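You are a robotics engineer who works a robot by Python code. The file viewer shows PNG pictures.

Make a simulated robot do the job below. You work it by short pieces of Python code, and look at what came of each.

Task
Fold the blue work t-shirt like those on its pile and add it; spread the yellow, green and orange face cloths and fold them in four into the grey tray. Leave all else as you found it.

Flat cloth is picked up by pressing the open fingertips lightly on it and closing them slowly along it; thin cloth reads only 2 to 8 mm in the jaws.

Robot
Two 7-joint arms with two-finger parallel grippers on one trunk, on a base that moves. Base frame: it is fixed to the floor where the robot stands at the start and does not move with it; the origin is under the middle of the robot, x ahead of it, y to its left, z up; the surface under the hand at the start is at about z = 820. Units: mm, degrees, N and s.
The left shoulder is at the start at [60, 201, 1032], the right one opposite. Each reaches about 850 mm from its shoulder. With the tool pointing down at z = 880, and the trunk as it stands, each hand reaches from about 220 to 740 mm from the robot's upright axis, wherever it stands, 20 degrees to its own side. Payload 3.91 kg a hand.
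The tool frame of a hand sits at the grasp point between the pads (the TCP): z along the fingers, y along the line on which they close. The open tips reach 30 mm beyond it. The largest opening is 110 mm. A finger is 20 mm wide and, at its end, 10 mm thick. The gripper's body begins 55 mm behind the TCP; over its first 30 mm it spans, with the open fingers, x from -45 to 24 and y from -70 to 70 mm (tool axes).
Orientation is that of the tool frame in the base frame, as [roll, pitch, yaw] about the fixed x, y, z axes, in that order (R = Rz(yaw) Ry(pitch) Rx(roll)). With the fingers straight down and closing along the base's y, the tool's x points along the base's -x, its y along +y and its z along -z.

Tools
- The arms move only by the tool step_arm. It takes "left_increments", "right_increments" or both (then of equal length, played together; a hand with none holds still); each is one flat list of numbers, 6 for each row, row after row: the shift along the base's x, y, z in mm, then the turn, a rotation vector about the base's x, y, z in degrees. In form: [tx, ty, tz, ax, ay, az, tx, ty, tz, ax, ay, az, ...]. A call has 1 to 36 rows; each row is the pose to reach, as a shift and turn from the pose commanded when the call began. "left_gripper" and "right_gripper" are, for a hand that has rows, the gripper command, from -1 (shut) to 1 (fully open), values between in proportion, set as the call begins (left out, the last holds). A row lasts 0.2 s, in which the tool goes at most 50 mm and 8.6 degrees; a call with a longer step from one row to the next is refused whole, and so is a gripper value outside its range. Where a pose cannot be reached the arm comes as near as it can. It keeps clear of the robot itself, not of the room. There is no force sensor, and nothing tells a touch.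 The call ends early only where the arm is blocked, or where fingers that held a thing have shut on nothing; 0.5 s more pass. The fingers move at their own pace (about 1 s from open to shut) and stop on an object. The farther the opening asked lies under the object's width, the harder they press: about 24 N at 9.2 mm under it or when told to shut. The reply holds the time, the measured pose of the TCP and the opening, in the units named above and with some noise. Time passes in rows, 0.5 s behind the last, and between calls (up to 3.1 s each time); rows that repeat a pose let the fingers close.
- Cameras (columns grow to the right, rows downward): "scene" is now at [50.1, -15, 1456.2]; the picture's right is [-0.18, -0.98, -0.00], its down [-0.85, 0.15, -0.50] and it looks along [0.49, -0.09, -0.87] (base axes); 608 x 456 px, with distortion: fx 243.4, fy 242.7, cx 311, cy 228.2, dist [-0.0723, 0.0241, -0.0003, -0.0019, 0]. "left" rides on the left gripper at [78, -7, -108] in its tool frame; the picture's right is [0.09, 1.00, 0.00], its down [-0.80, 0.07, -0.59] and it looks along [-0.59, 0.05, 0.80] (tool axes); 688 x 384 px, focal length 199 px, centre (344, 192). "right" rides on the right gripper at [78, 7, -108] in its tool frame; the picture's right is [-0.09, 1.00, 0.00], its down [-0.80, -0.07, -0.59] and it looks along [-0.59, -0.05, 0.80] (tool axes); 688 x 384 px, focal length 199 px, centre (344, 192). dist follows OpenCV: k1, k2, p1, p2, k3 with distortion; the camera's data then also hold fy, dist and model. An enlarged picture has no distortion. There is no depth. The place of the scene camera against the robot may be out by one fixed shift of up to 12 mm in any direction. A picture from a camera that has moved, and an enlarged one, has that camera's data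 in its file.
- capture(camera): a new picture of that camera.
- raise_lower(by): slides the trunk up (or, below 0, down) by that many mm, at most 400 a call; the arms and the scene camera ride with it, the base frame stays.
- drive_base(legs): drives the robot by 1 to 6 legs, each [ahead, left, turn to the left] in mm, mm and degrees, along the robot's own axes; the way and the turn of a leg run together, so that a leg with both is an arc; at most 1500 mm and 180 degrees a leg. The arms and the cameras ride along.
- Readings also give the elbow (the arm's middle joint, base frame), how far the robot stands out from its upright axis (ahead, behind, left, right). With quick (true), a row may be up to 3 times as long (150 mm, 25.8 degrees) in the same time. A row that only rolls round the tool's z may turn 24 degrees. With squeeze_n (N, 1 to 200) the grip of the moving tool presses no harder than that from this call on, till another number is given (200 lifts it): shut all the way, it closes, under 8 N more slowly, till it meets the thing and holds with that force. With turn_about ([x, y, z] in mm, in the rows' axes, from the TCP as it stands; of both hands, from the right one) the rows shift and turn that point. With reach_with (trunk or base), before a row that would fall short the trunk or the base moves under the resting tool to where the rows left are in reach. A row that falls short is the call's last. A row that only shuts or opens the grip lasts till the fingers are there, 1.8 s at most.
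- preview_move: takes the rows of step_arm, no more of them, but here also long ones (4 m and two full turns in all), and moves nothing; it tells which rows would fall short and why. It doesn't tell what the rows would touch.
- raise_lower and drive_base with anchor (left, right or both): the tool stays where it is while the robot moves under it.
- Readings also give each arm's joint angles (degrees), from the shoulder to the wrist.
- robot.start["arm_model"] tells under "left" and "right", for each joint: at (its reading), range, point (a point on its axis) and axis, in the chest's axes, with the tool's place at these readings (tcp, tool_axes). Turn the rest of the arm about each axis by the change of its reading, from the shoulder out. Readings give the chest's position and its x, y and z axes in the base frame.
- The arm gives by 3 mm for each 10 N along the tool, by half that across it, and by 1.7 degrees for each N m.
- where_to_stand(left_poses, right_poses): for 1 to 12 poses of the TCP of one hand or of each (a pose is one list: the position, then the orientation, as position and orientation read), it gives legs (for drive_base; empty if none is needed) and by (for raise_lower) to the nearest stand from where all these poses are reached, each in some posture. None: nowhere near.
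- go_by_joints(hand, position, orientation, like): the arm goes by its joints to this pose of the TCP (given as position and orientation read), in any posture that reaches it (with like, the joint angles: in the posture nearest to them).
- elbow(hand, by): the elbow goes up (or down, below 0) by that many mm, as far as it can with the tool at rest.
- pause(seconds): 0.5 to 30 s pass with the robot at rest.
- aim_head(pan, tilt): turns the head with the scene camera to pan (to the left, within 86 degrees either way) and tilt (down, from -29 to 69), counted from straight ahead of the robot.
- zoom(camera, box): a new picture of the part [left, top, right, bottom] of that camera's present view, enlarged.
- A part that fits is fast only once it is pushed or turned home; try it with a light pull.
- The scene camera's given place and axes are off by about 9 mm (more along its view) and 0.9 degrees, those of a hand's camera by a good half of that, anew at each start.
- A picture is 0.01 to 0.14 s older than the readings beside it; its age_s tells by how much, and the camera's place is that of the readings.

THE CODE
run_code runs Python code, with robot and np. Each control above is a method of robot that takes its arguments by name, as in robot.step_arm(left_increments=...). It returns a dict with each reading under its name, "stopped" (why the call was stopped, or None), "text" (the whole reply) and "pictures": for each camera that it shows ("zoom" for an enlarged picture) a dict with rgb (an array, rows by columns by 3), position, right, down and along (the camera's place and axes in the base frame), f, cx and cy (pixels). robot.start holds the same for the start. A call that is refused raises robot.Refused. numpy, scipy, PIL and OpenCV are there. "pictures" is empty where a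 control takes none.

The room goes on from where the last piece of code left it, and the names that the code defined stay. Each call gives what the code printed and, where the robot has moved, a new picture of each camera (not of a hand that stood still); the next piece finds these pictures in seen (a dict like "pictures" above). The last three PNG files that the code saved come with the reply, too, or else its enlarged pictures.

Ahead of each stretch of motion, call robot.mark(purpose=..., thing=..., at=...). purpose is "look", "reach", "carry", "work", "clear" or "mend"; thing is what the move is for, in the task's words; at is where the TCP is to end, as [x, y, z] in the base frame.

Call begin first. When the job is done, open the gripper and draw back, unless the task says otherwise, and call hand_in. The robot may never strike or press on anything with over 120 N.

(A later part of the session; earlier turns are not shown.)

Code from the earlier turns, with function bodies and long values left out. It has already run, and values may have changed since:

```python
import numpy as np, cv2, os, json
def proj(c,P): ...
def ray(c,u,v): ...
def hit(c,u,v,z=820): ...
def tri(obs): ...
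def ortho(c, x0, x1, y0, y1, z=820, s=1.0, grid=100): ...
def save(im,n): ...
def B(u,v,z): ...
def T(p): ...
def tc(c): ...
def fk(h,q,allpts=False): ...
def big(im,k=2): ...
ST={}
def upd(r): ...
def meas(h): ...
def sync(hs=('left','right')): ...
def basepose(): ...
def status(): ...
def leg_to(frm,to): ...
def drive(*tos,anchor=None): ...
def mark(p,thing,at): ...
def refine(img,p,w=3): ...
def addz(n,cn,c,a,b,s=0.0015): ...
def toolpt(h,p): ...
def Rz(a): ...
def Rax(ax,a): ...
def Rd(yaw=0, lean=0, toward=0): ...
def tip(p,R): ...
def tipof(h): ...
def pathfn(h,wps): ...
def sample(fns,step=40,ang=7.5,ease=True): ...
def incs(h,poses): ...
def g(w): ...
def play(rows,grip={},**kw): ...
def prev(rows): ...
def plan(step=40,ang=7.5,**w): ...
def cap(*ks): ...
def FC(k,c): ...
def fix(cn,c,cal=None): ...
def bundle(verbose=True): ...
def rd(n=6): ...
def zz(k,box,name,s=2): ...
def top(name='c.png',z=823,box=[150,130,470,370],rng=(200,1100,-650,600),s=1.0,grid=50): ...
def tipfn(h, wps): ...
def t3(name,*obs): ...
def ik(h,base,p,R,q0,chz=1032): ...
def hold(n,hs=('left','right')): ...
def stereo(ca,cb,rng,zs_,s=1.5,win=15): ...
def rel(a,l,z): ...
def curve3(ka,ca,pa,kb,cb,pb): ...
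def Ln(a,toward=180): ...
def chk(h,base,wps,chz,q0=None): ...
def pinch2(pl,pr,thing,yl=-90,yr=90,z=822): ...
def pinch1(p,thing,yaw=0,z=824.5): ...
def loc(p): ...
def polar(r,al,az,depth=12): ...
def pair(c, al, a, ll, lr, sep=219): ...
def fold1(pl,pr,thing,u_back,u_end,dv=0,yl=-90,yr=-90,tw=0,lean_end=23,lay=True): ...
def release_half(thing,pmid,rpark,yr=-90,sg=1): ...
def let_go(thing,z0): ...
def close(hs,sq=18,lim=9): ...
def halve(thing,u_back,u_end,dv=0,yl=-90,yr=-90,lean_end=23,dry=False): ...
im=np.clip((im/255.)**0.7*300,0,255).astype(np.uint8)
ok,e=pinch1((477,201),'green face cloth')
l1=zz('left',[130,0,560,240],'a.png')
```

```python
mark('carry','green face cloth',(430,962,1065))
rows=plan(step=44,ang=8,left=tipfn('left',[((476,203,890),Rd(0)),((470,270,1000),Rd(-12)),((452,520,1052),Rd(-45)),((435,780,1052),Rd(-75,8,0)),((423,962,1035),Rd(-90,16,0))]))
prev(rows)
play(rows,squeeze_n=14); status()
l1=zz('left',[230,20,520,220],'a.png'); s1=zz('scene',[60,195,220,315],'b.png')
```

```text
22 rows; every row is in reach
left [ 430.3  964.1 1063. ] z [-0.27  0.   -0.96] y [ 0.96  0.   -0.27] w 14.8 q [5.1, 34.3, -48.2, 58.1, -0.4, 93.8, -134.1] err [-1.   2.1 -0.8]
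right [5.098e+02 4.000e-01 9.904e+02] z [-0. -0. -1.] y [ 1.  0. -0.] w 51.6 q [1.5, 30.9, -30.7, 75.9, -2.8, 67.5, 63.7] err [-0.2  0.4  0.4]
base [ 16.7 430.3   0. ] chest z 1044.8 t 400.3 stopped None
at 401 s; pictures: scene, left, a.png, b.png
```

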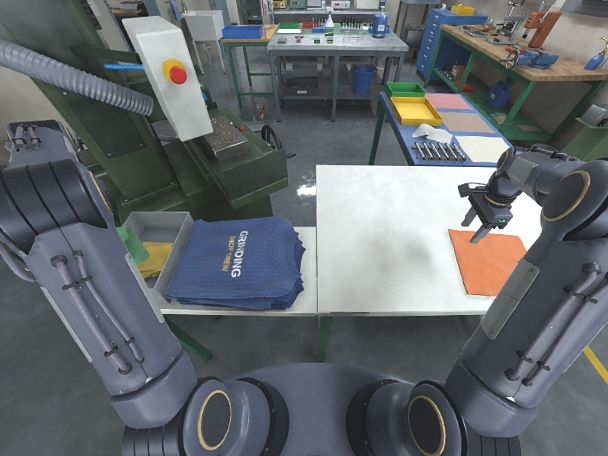

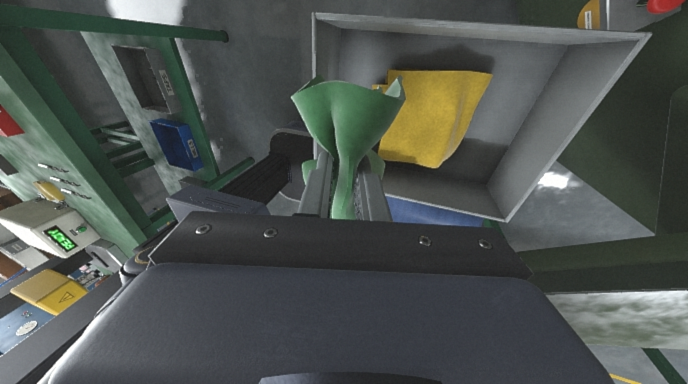

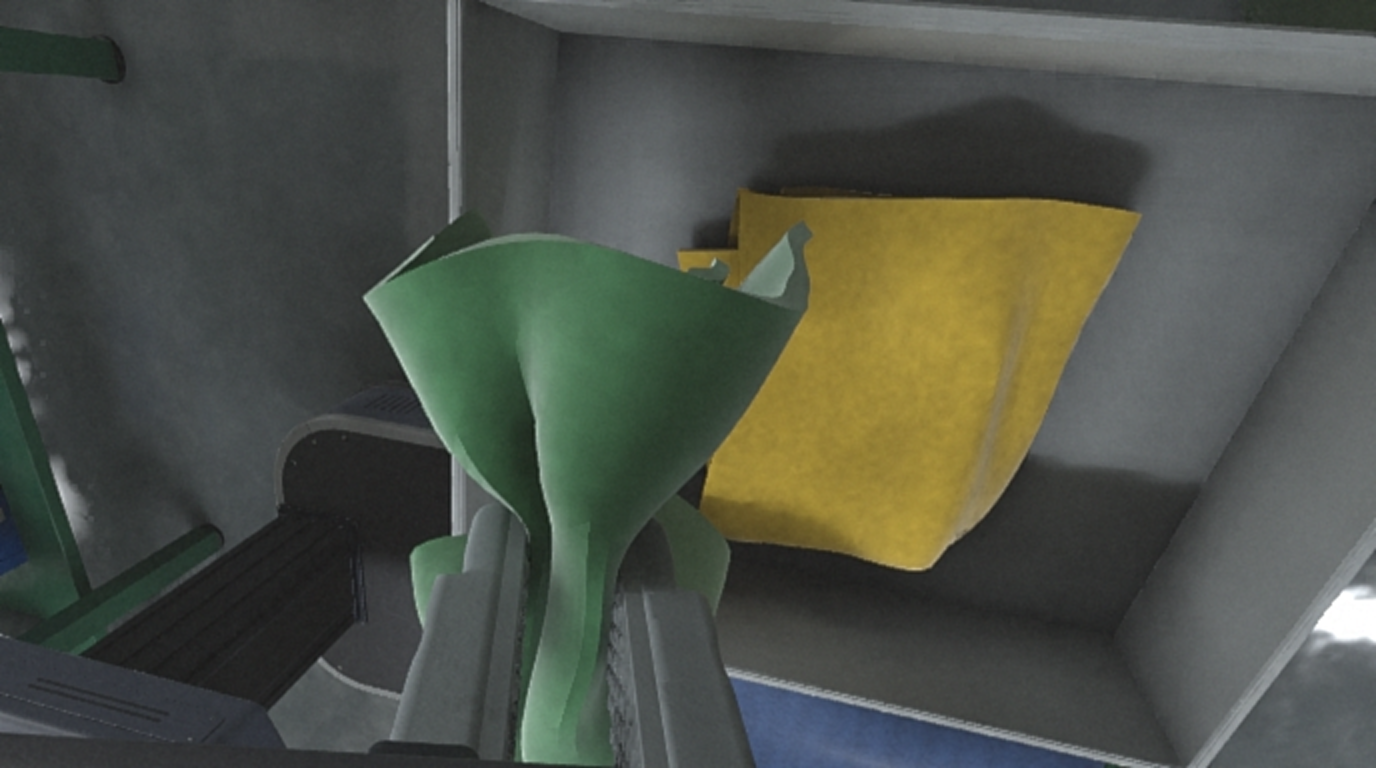

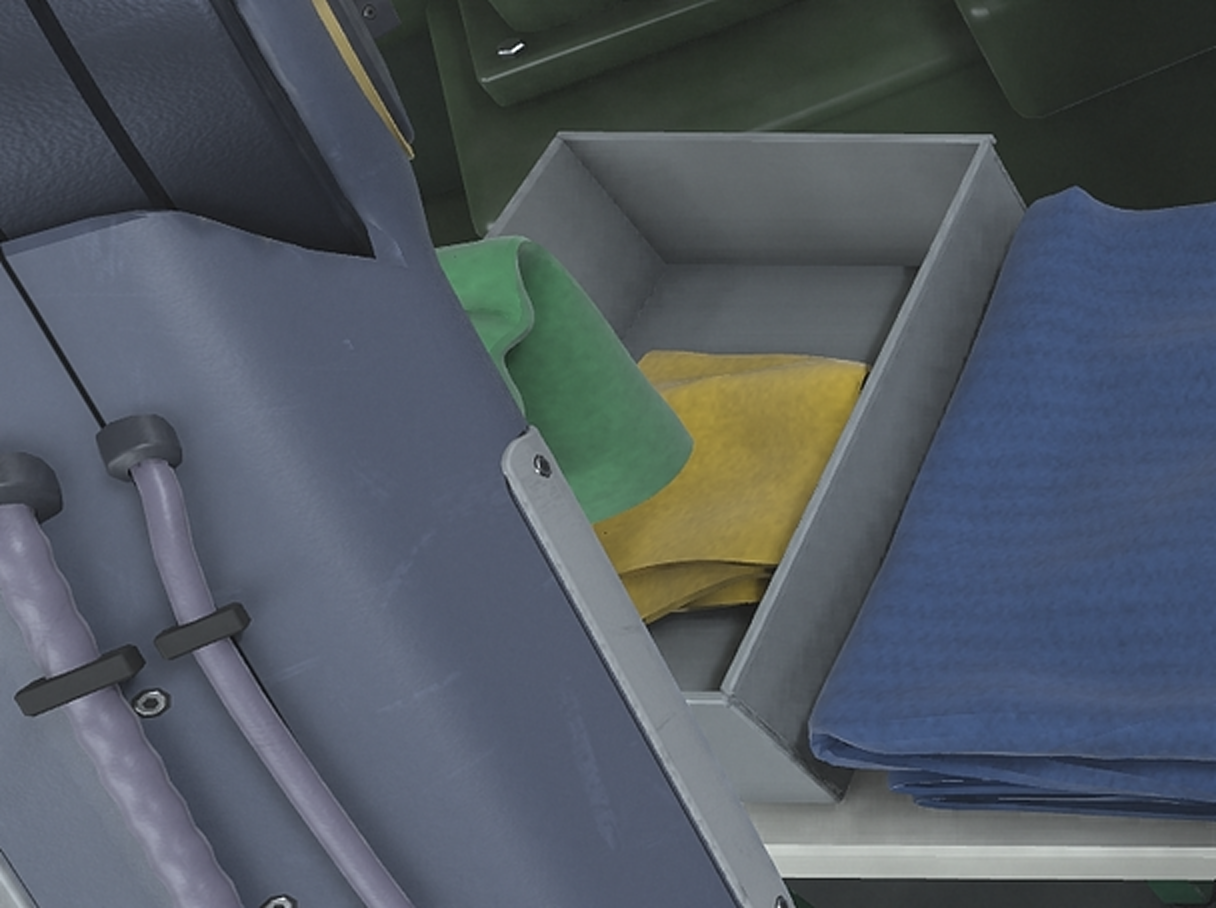

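```python
print(tipof('left'))
t3('tube leading',('left',l1,729,545),('scene',s1,692,445))
cl=FC('left',l1)
for nm,(a,b) in dict(lead=(803,226),inner=(718,262),trail=(468,212),tubetrail=(412,552)).items():
    print(nm,[(z,hit(cl,a/2,b/2,z).round(0)[:2].tolist()) for z in (935,950,965)])
```

```text
[ 423.  962. 1035.]
tube leading [453. 919. 918.] [1.5 1.5]
lead [(935, [452.0, 1019.0]), (950, [452.0, 1020.0]), (965, [452.0, 1021.0])]
inner [(935, [432.0, 1008.0]), (950, [434.0, 1010.0]), (965, [435.0, 1012.0])]
trail [(935, [361.0, 1013.0]), (950, [367.0, 1014.0]), (965, [373.0, 1016.0])]
tubetrail [(935, [339.0, 901.0]), (950, [346.0, 910.0]), (965, [354.0, 918.0])]
at 401 s; pictures: none, as the robot has not moved
```

```python
pth=[(413,964,1003,20),(420,965,972,22),(460,965,960,23),(500,965,941,22),(530,965,913,20),(546,965,884,19)]
rows=plan(step=26,left=tipfn('left',[((u,v,z),Ln(a,0)@Rd(-90)) for u,v,z,a in pth]))
prev(rows)
mark('carry','green face cloth',(556,965,912))
play(rows,squeeze_n=14); status()
l1=zz('left',[130,0,480,220],'a.png')
im=ortho(FC('left',l1),360,640,850,1080,z=860,s=0.3,grid=20); save(np.clip(im*1.4,0,255).astype(np.uint8),'c.png')
```

```text
10 rows; every row is in reach
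left [555.4 967.  911.2] z [-0.33 -0.   -0.94] y [ 0.94 -0.   -0.33] w 14.8 q [22.5, 67.9, -39.2, 17.8, 8.7, 102.5, -125.6] err [-0.4  2.  -1.2]
right [5.098e+02 6.000e-01 9.904e+02] z [-0. -0. -1.] y [ 1.  0. -0.] w 51.6 q [1.5, 30.9, -30.7, 76.0, -2.8, 67.3, 63.6] err [-0.2  0.6  0.4]
base [ 16.7 430.3   0. ] chest z 1045.5 t 404.0 stopped None
at 404 s; pictures: scene, left, a.png, c.png
```

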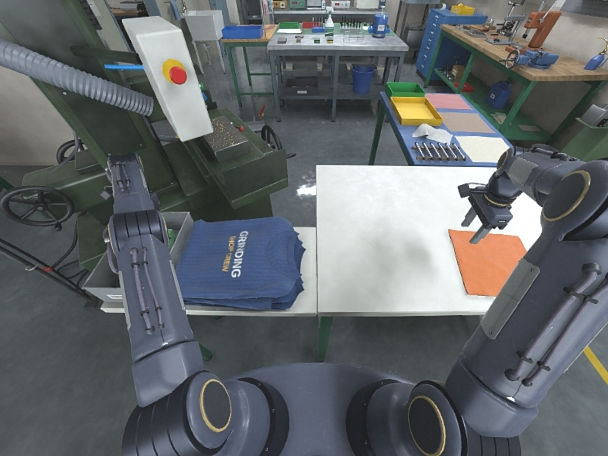

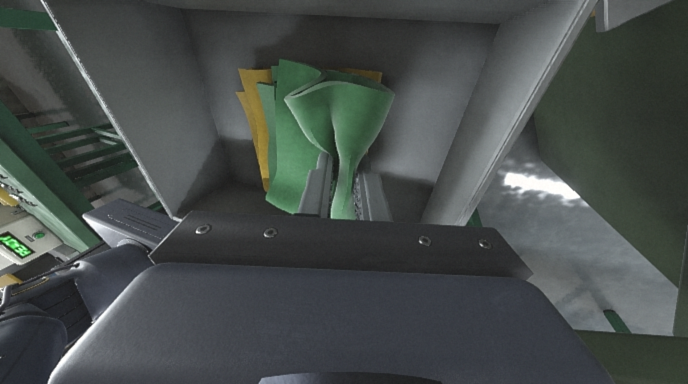

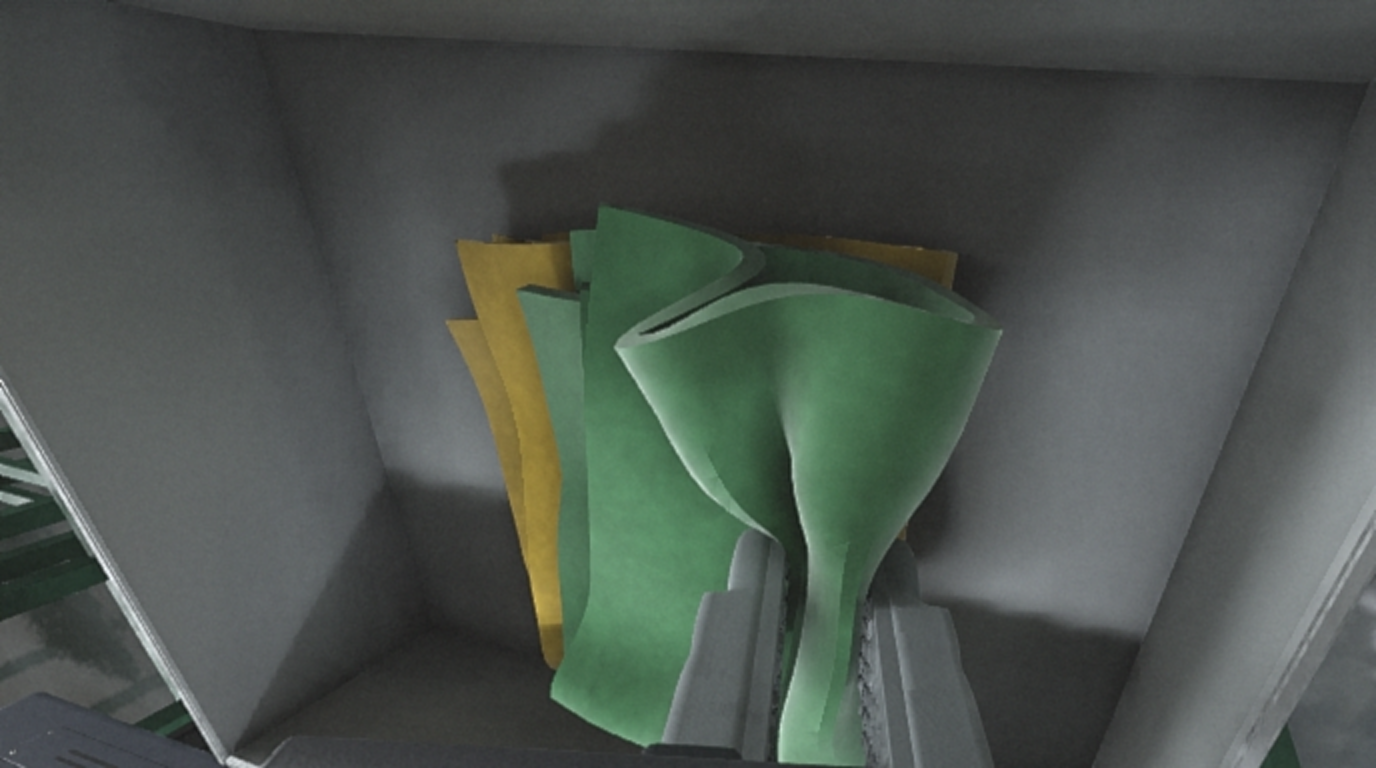

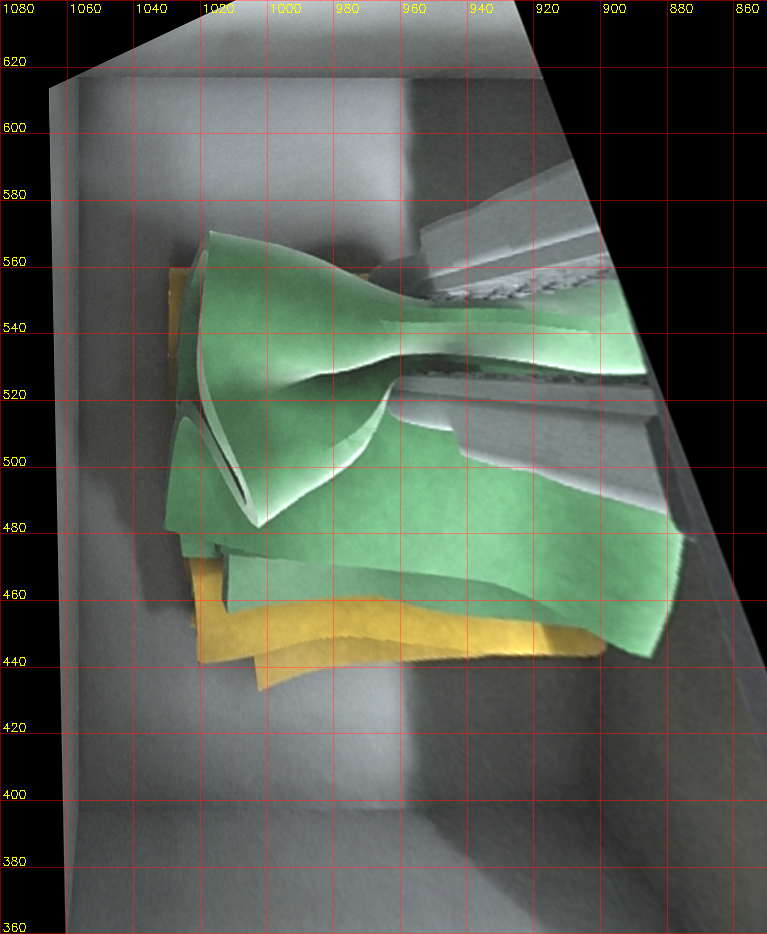

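```python
def let_go(thing,z0):
    p=tipof('left')
    mark('clear',thing,(p[0],p[1]-15,z0+140))
    play(hold(1,('left',)),grip={'left':34},squeeze_n=200)
    pth=[(p[0]+20,p[1],z0+8,12),(p[0]+42,p[1],z0+30,6),(p[0]+34,p[1]-8,z0+72,2),(p[0]-10,p[1]-22,z0+112,0)]
    rows=plan(step=24,left=tipfn('left',[((u,v,z),Ln(a,0)@Rd(-90)) for u,v,z,a in pth]))
    prev(rows);play(rows); status()
let_go('green face cloth',884)
l1=zz('left',[200,20,480,200],'a.png'); s1=zz('scene',[80,195,220,300],'b.png')
im=ortho(FC('left',l1),360,640,850,1080,z=865,s=0.3,grid=20); save(np.clip(im*1.4,0,255).astype(np.uint8),'c.png')
```

```text
8 rows; every row is in reach
left [ 535.2  943.1 1025.8] z [-0. -0. -1.] y [ 1. -0. -0.] w 33.8 q [8.0, 40.3, -40.4, 52.4, 9.4, 81.7, -128.6] err [-0.8  0.1 -0.2]
right [5.100e+02 5.000e-01 9.903e+02] z [-0. -0. -1.] y [ 1.  0. -0.] w 51.6 q [1.5, 31.0, -30.7, 75.9, -2.7, 67.4, 63.7] err [-0.   0.5  0.3]
base [ 16.7 430.3   0. ] chest z 1045.5 t 407.5 stopped None
at 407 s; pictures: scene, left, a.png, b.png, c.png
```

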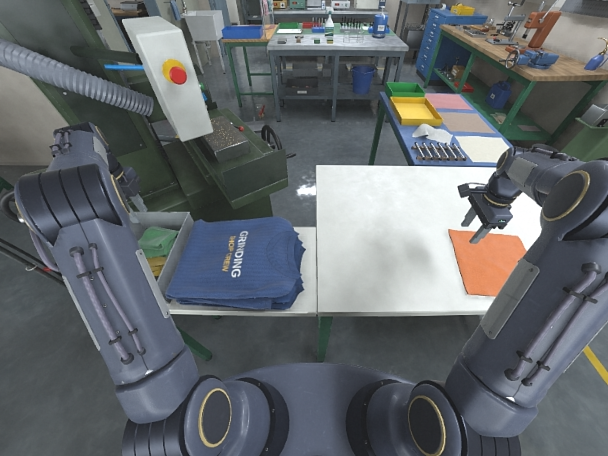

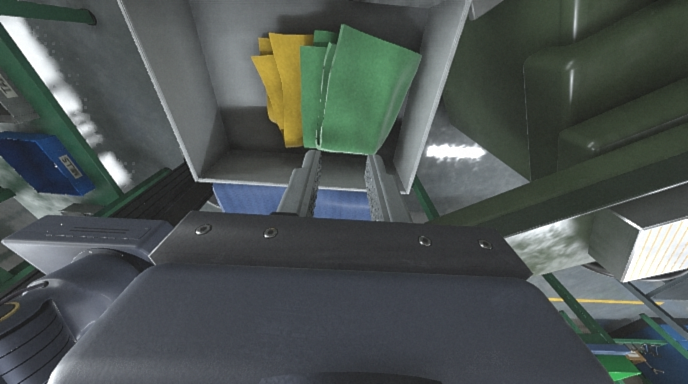

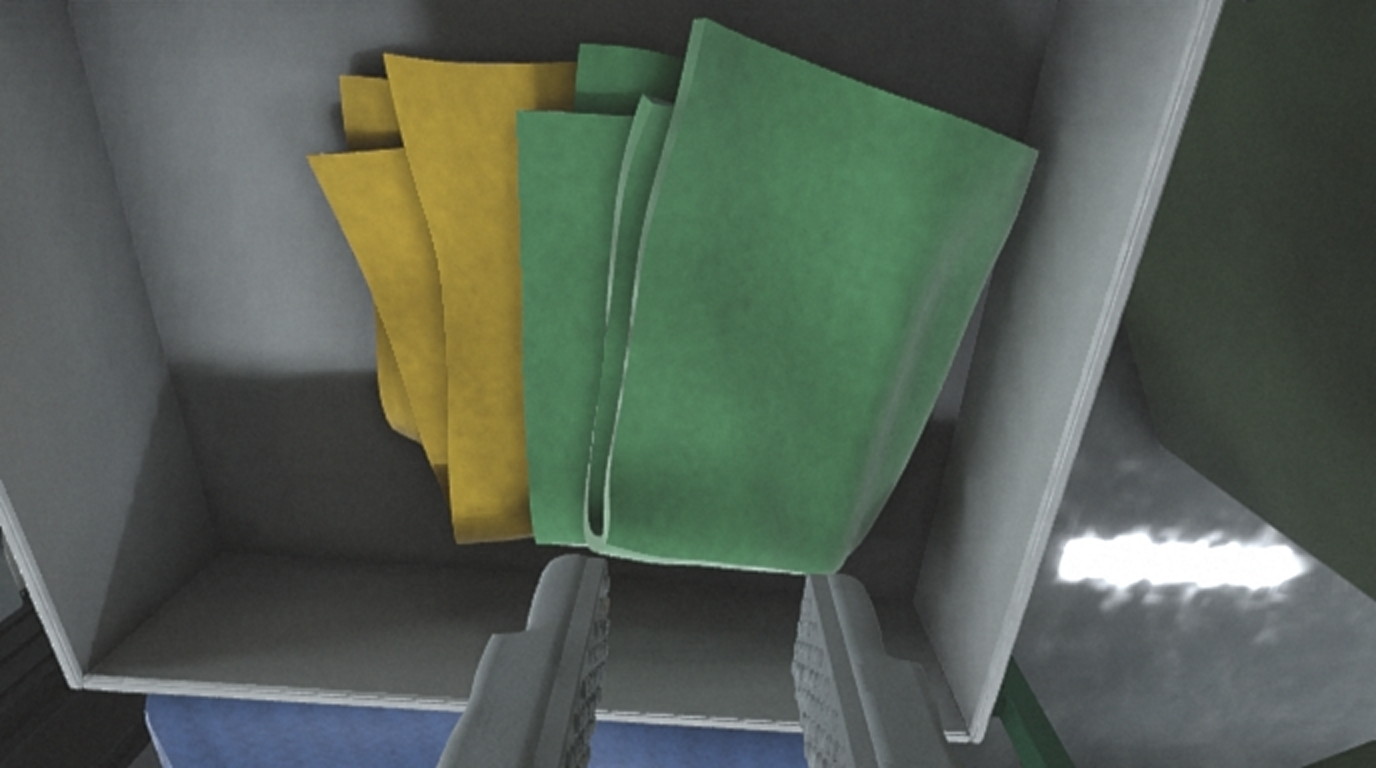

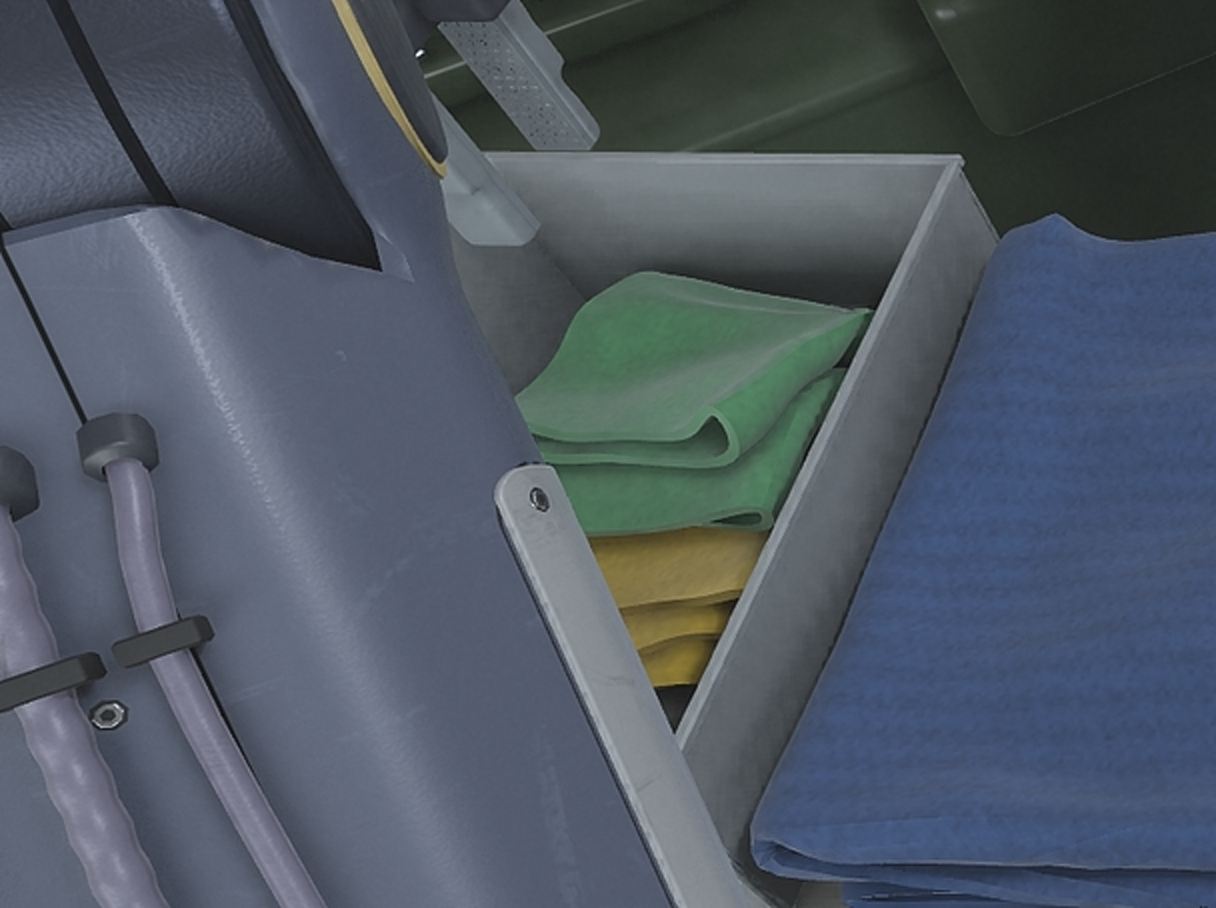

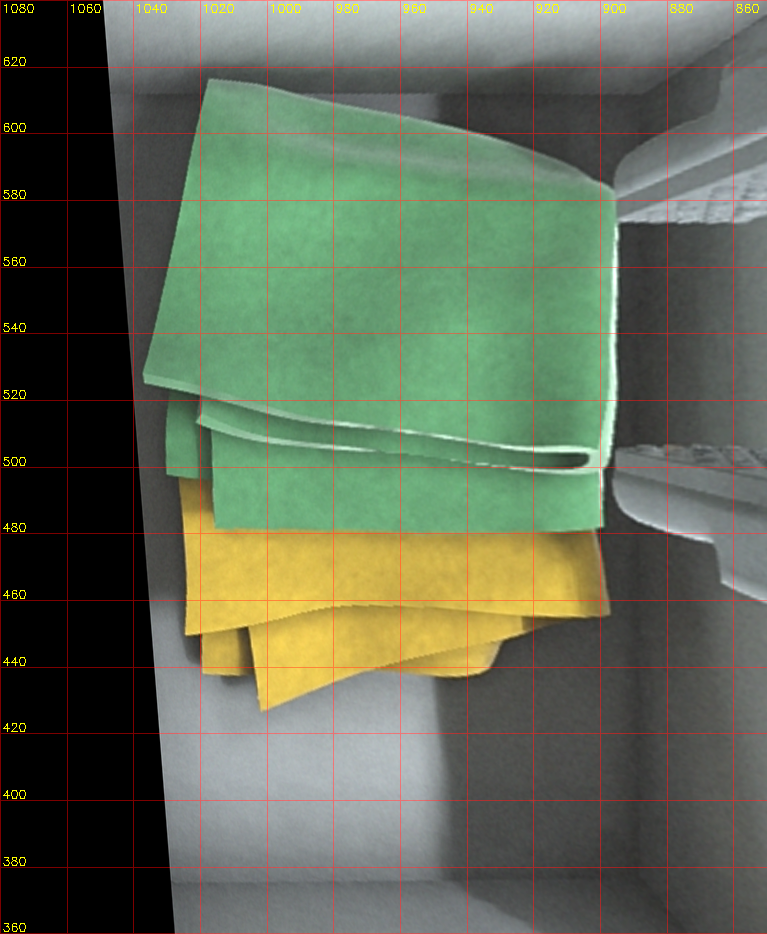

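```python
t3('top tube end',('left',l1,597,548),('scene',s1,737,455))
t3('top tube end upper',('left',l1,608,520),('scene',s1,712,408))
t3('bottom tube end',('left',l1,537,543),('scene',s1,771,522))
t3('tube crest',('left',l1,835,572),('scene',s1,868,310))
t3('crest open end',('left',l1,1036,150),('scene',s1,650,272))
t3('yellow tube end',('left',l1,456,542),('scene',s1,745,595))
cl=FC('left',l1);cs=FC('scene',s1)
for nm,(a,b) in dict(top=(700,19),l2=(643,96),l3=(518,112),bottom=(580,44),crest=(1036,150)).items():
    print(nm,[(z,hit(cl,a/2,b/2,z).round(0)[:2].tolist(),(2*proj(cs,hit(cl,a/2,b/2,z))).round(0).tolist()) for z in (850,865,880,895)])
```

```text
top tube end [502. 910. 886.] [2.9 2.9]
top tube end upper [511. 921. 898.] [2. 2.]
bottom tube end [483. 900. 867.] [0.2 0.2]
tube crest [582. 899. 872.] [0.1 0.1]
crest open end [ 621. 1018.  848.] [0.2 0.2]
yellow tube end [454. 898. 864.] [1.8 1.8]
top [(850, [527.0, 1038.0], [492.0, 448.0]), (865, [527.0, 1037.0], [474.0, 426.0]), (880, [527.0, 1036.0], [455.0, 403.0]), (895, [527.0, 1034.0], [435.0, 379.0])]
l2 [(850, [513.0, 1021.0], [517.0, 478.0]), (865, [514.0, 1021.0], [497.0, 454.0]), (880, [515.0, 1021.0], [477.0, 429.0]), (895, [515.0, 1020.0], [456.0, 404.0])]
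l3 [(850, [480.0, 1015.0], [490.0, 550.0]), (865, [482.0, 1015.0], [471.0, 523.0]), (880, [485.0, 1015.0], [451.0, 494.0]), (895, [487.0, 1015.0], [431.0, 465.0])]
bottom [(850, [496.0, 1031.0], [472.0, 513.0]), (865, [498.0, 1030.0], [454.0, 487.0]), (880, [500.0, 1029.0], [435.0, 461.0]), (895, [502.0, 1028.0], [416.0, 434.0])]
crest [(850, [621.0, 1018.0], [648.0, 270.0]), (865, [616.0, 1017.0], [625.0, 255.0]), (880, [611.0, 1017.0], [601.0, 240.0]), (895, [606.0, 1017.0], [577.0, 225.0])]
at 407 s; pictures: none, as the robot has not moved
```

```python
lz=[robot.zoom(camera='left',box=[305,15,430,165])['pictures']['zoom'] for _ in range(3)]
sz=[robot.zoom(camera='scene',box=[130,220,190,265])['pictures']['zoom'] for _ in range(3)]
def avg(cs_):
    c=dict(cs_[0]);c['rgb']=np.mean([x['rgb'] for x in cs_],0).round().astype(np.uint8);return c
A=FC('left',avg(lz));S=FC('scene',avg(sz))
def sweep(A,S,u0,u1,v0,v1,zs,s=0.6,win=31):
    best=None;out=[]
    for z in zs:
        ims=[]
        for c in (A,S):
            g_=np.log(ortho(c,u0,u1,v0,v1,z=z,s=s,grid=0)[...,1].astype(np.float32)+5)
            ims.append(np.clip(cv2.GaussianBlur(g_,(0,0),1.3)-cv2.GaussianBlur(g_,(0,0),6),-.04,.04))
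        a,b=ims;f=lambda x:cv2.GaussianBlur(x,(0,0),win/2.5)
        out.append(f(a*b)/np.sqrt(f(a*a)*f(b*b)+1e-12))
    out=np.array(out);return np.array(zs)[out.argmax(0)],out.max(0)
Z,Q=sweep(A,S,490,625,900,1040,np.arange(840,915,1.5))
for u in range(610,499,-15):
    print(u,' '.join('%4d(%.1f)'%(Z[int((625-u)/.6),int((1040-v)/.6)],Q[int((625-u)/.6),int((1040-v)/.6)]) for v in range(1020,909,-15)))
E=curve3('left',l1,[(1000,136),(930,110),(860,82),(790,55),(720,27)],'scene',s1,[(650,272),(620,283),(588,303),(570,330),(550,365),(517,398)])
```

```text
610  856(0.4)  844(0.7)  843(0.8)  841(0.8)  841(0.7)  843(0.7)  846(0.7)  856(0.4)
595  862(0.6)  907(0.6)  912(0.7)  913(0.6)  889(0.3)  843(0.5)  847(0.5)  856(0.5)
580  862(0.7)  864(0.6)  862(0.4)  894(0.5)  894(0.3)  898(0.4)  859(0.4)  859(0.4)
565  858(0.7)  877(0.4)  859(0.3)  892(0.3)  868(0.3)  889(0.3)  886(0.4)  858(0.3)
550  858(0.6)  859(0.3)  897(0.2)  880(0.2)  883(0.3)  885(0.3)  886(0.5)  888(0.3)
535  895(0.3)  909(0.2)  912(0.2)  882(0.2)  882(0.3)  886(0.3)  862(0.2)  889(0.4)
520  853(0.2)  856(0.4)  876(0.7)  877(0.6)  880(0.5)  882(0.5)  843(0.3)  894(0.2)
505  862(0.3)  895(0.3)  873(0.4)  862(0.4)  864(0.4)  865(0.3)  840(0.3)  888(0.4)
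(1000, 136) [ 608. 1020.  857.] 0.0
(930, 110) [ 587. 1024.  863.] 0.0
(860, 82) [ 569. 1028.  857.] 0.0
(790, 55) [ 550. 1032.  857.] 0.0
(720, 27) [ 537. 1032.  864.] 6.4
arc [ 0. 22. 42. 61. 76.]
at 407 s; pictures: 581_zoom.png, 582_zoom.png, 583_zoom.png
```

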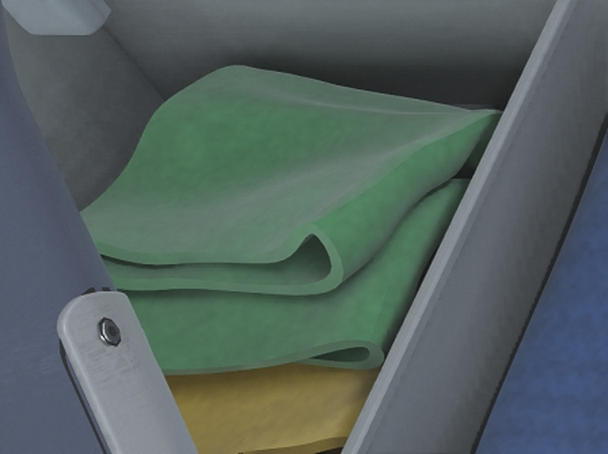

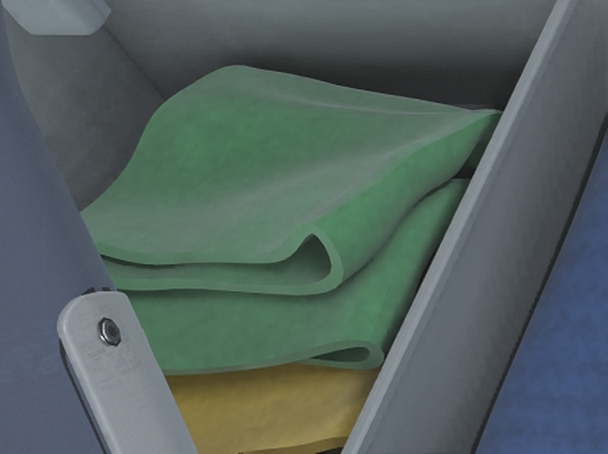

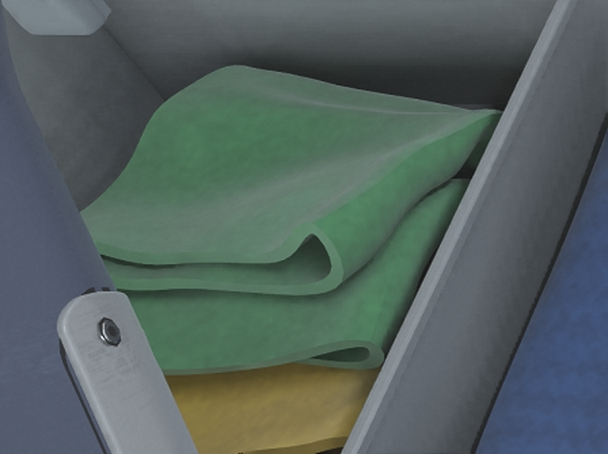

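```python
mark('mend','green face cloth',(556,978,897))
R_=Rd(-90)
rows=plan(step=30,left=tipfn('left',[((575,968,935),R_),((589,978,880),R_)]))
play(rows,grip={'left':8},squeeze_n=200)
rows=plan(step=9,left=tipfn('left',[((587,978,865),R_),((572,978,865),R_),((556,978,867),R_)]))
play(rows); status()
l1=zz('left',[200,20,480,200],'a.png')
im=ortho(FC('left',l1),360,640,850,1080,z=862,s=0.3,grid=20); save(np.clip(im*1.4,0,255).astype(np.uint8),'c.png')
```

```text
Traceback (most recent call last):
  File "code157", line 1, in <module>
    mark('mend','green face cloth',(556,978,897))
    ~~~~^^^^^^^^^^^^^^^^^^^^^^^^^^^^^^^^^^^^^^^^^
  File "code8", line 29, in mark
    def mark(p,thing,at): robot.mark(purpose=p,thing=thing,at=[float(x) for x in B(*at)])
                                                                                 ~^^^^^
  File "code3", line 4, in B
    def B(u,v,z): return u*U+v*V+z*Z
                         ~~~~~~~^~~~
ValueError: operands could not be broadcast together with shapes (3,) (225,234)
at 407 s; pictures: none, as the robot has not moved
```

```python
Z=np.array([0,0,1.])
import types
names=set()
def walk(co):
    names.update(co.co_names)
    for k in co.co_consts:
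        if isinstance(k,types.CodeType): walk(k)
for f in (B,T,tc,fix,FC,hit,ray,proj,tri,meas,incs,play,plan,tipfn,tipof,tip,Rd,Rz,Rax,drive,basepose,leg_to,upd,g,sync,ortho,mark,status,prev,sample):
    walk(f.__code__)
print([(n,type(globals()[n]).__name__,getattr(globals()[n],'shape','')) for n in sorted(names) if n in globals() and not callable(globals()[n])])
print(B(556,978,897),tipof('left'))
```

```text
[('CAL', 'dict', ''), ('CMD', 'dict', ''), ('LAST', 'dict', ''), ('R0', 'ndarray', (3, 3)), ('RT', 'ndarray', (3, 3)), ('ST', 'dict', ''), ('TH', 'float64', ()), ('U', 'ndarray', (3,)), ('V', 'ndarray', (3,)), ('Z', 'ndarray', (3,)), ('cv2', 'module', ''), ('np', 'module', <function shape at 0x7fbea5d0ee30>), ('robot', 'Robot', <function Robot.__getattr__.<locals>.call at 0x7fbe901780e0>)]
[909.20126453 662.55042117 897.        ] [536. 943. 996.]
at 407 s; pictures: none, as the robot has not moved
```

```python
mark('mend','green face cloth',(556,978,897))
R_=Rd(-90)
rows=plan(step=30,left=tipfn('left',[((575,968,935),R_),((589,978,882),R_)]))
play(rows,grip={'left':8},squeeze_n=200)
rows=plan(step=9,left=tipfn('left',[((587,978,865),R_),((572,978,865),R_),((556,978,867),R_)]))
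play(rows); status()
l1=zz('left',[200,20,480,200],'a.png')
im=ortho(FC('left',l1),360,640,850,1080,z=862,s=0.3,grid=20); save(np.clip(im*1.4,0,255).astype(np.uint8),'c.png')
```

```text
left [555.2 978.3 896.4] z [-0. -0. -1.] y [ 1. -0. -0.] w 7.6 q [17.7, 53.7, -37.6, 48.7, 14.9, 71.1, -132.1] err [-0.8  0.3 -0.6]
right [5.099e+02 6.000e-01 9.903e+02] z [-0. -0. -1.] y [ 1.  0. -0.] w 51.6 q [1.5, 30.9, -30.7, 75.9, -2.8, 67.4, 63.7] err [-0.1  0.6  0.3]
base [ 16.7 430.3   0. ] chest z 1045.2 t 411.0 stopped None
at 411 s; pictures: scene, left, a.png, c.png
```

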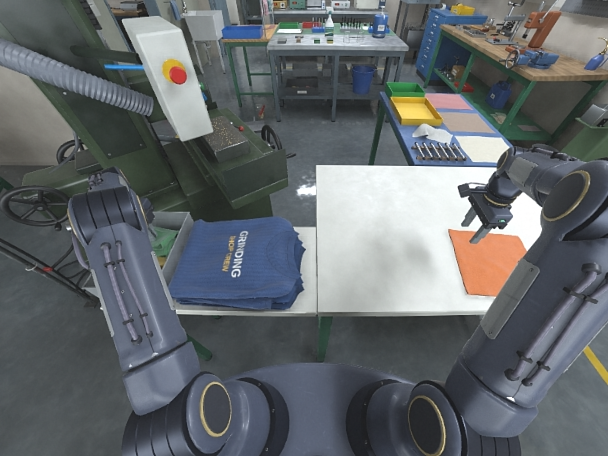

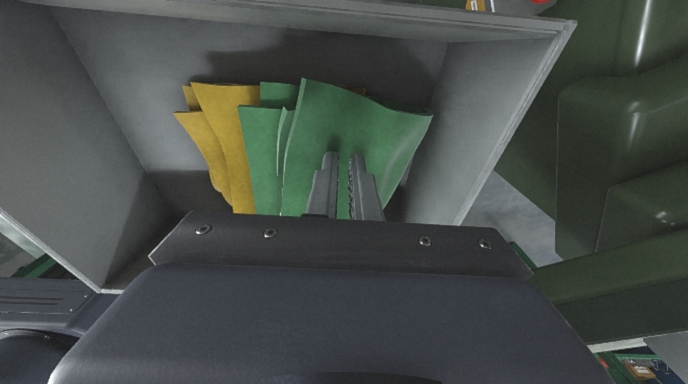

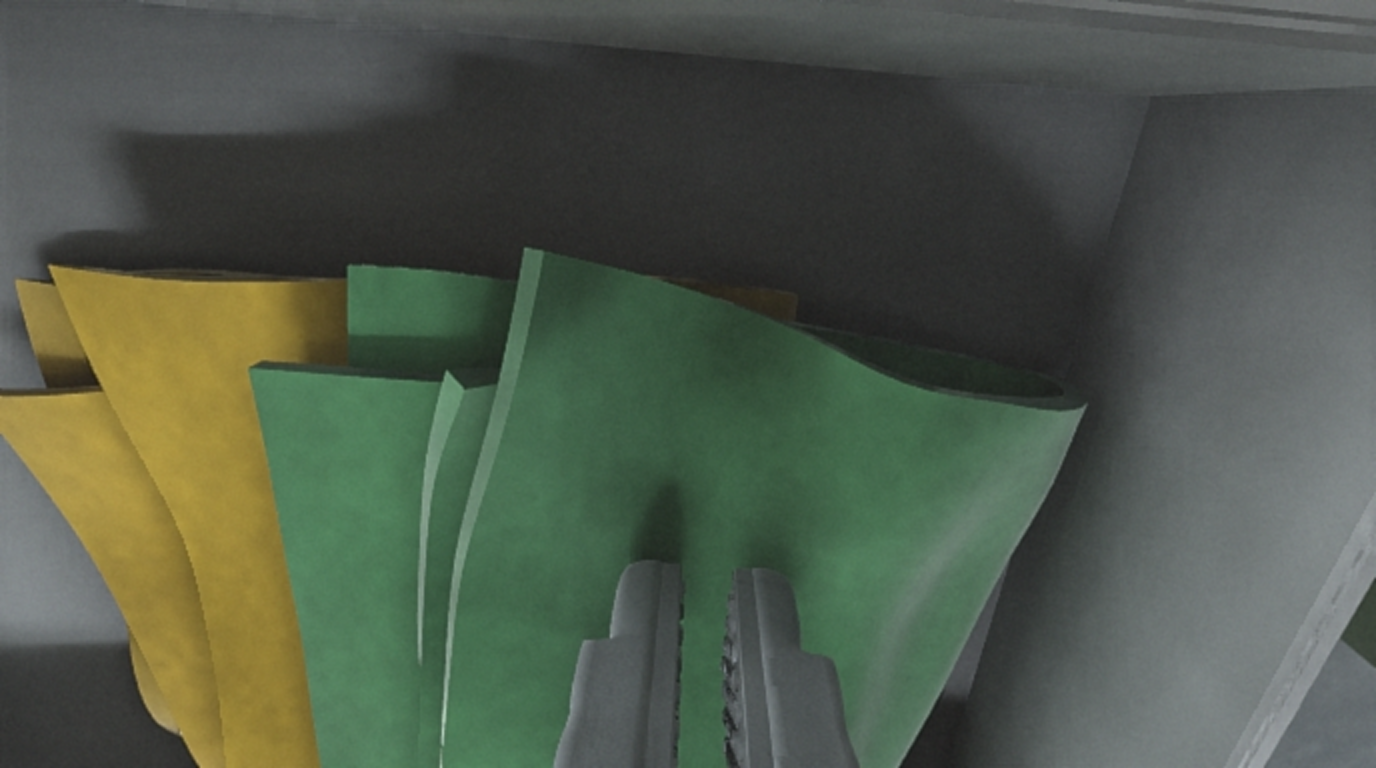

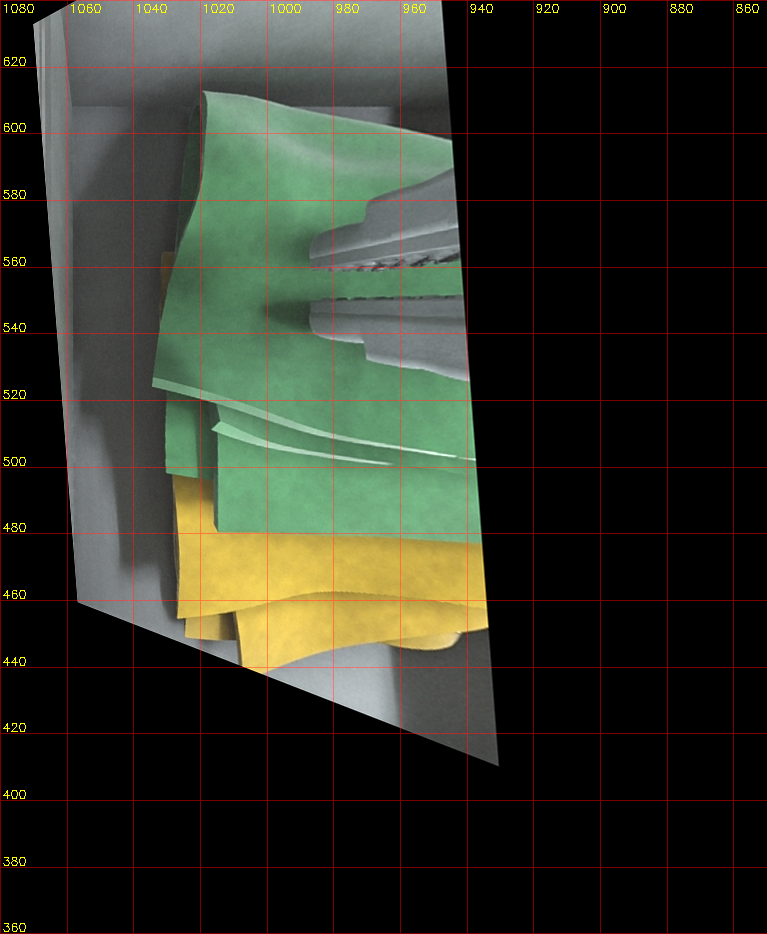

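```python
mark('mend','green face cloth',(526,915,912))
rows=plan(step=26,ang=8,left=tipfn('left',[((552,972,905),Rd(-82)),((535,935,925),Rd(-35)),((526,916,912),Rd(0))]))
prev(rows)
play(rows,grip={'left':46},squeeze_n=200); status()
l1=zz('left',[200,40,490,220],'a.png'); s1=zz('scene',[120,210,200,270],'b.png')
```

```text
13 rows; every row is in reach
left [525.3 916.5 941.6] z [ 0.  0. -1.] y [0. 1. 0.] w 45.6 q [-2.4, 48.1, -58.9, 68.0, 26.3, 68.5, -47.5] err [-0.7  0.5 -0.4]
right [5.098e+02 3.000e-01 9.902e+02] z [-0. -0. -1.] y [ 1.  0. -0.] w 51.6 q [1.5, 30.9, -30.7, 76.0, -2.8, 67.3, 63.6] err [-0.2  0.3  0.2]
base [ 16.7 430.3   0. ] chest z 1045.6 t 414.4 stopped None
at 414 s; pictures: scene, left, a.png, b.png
```

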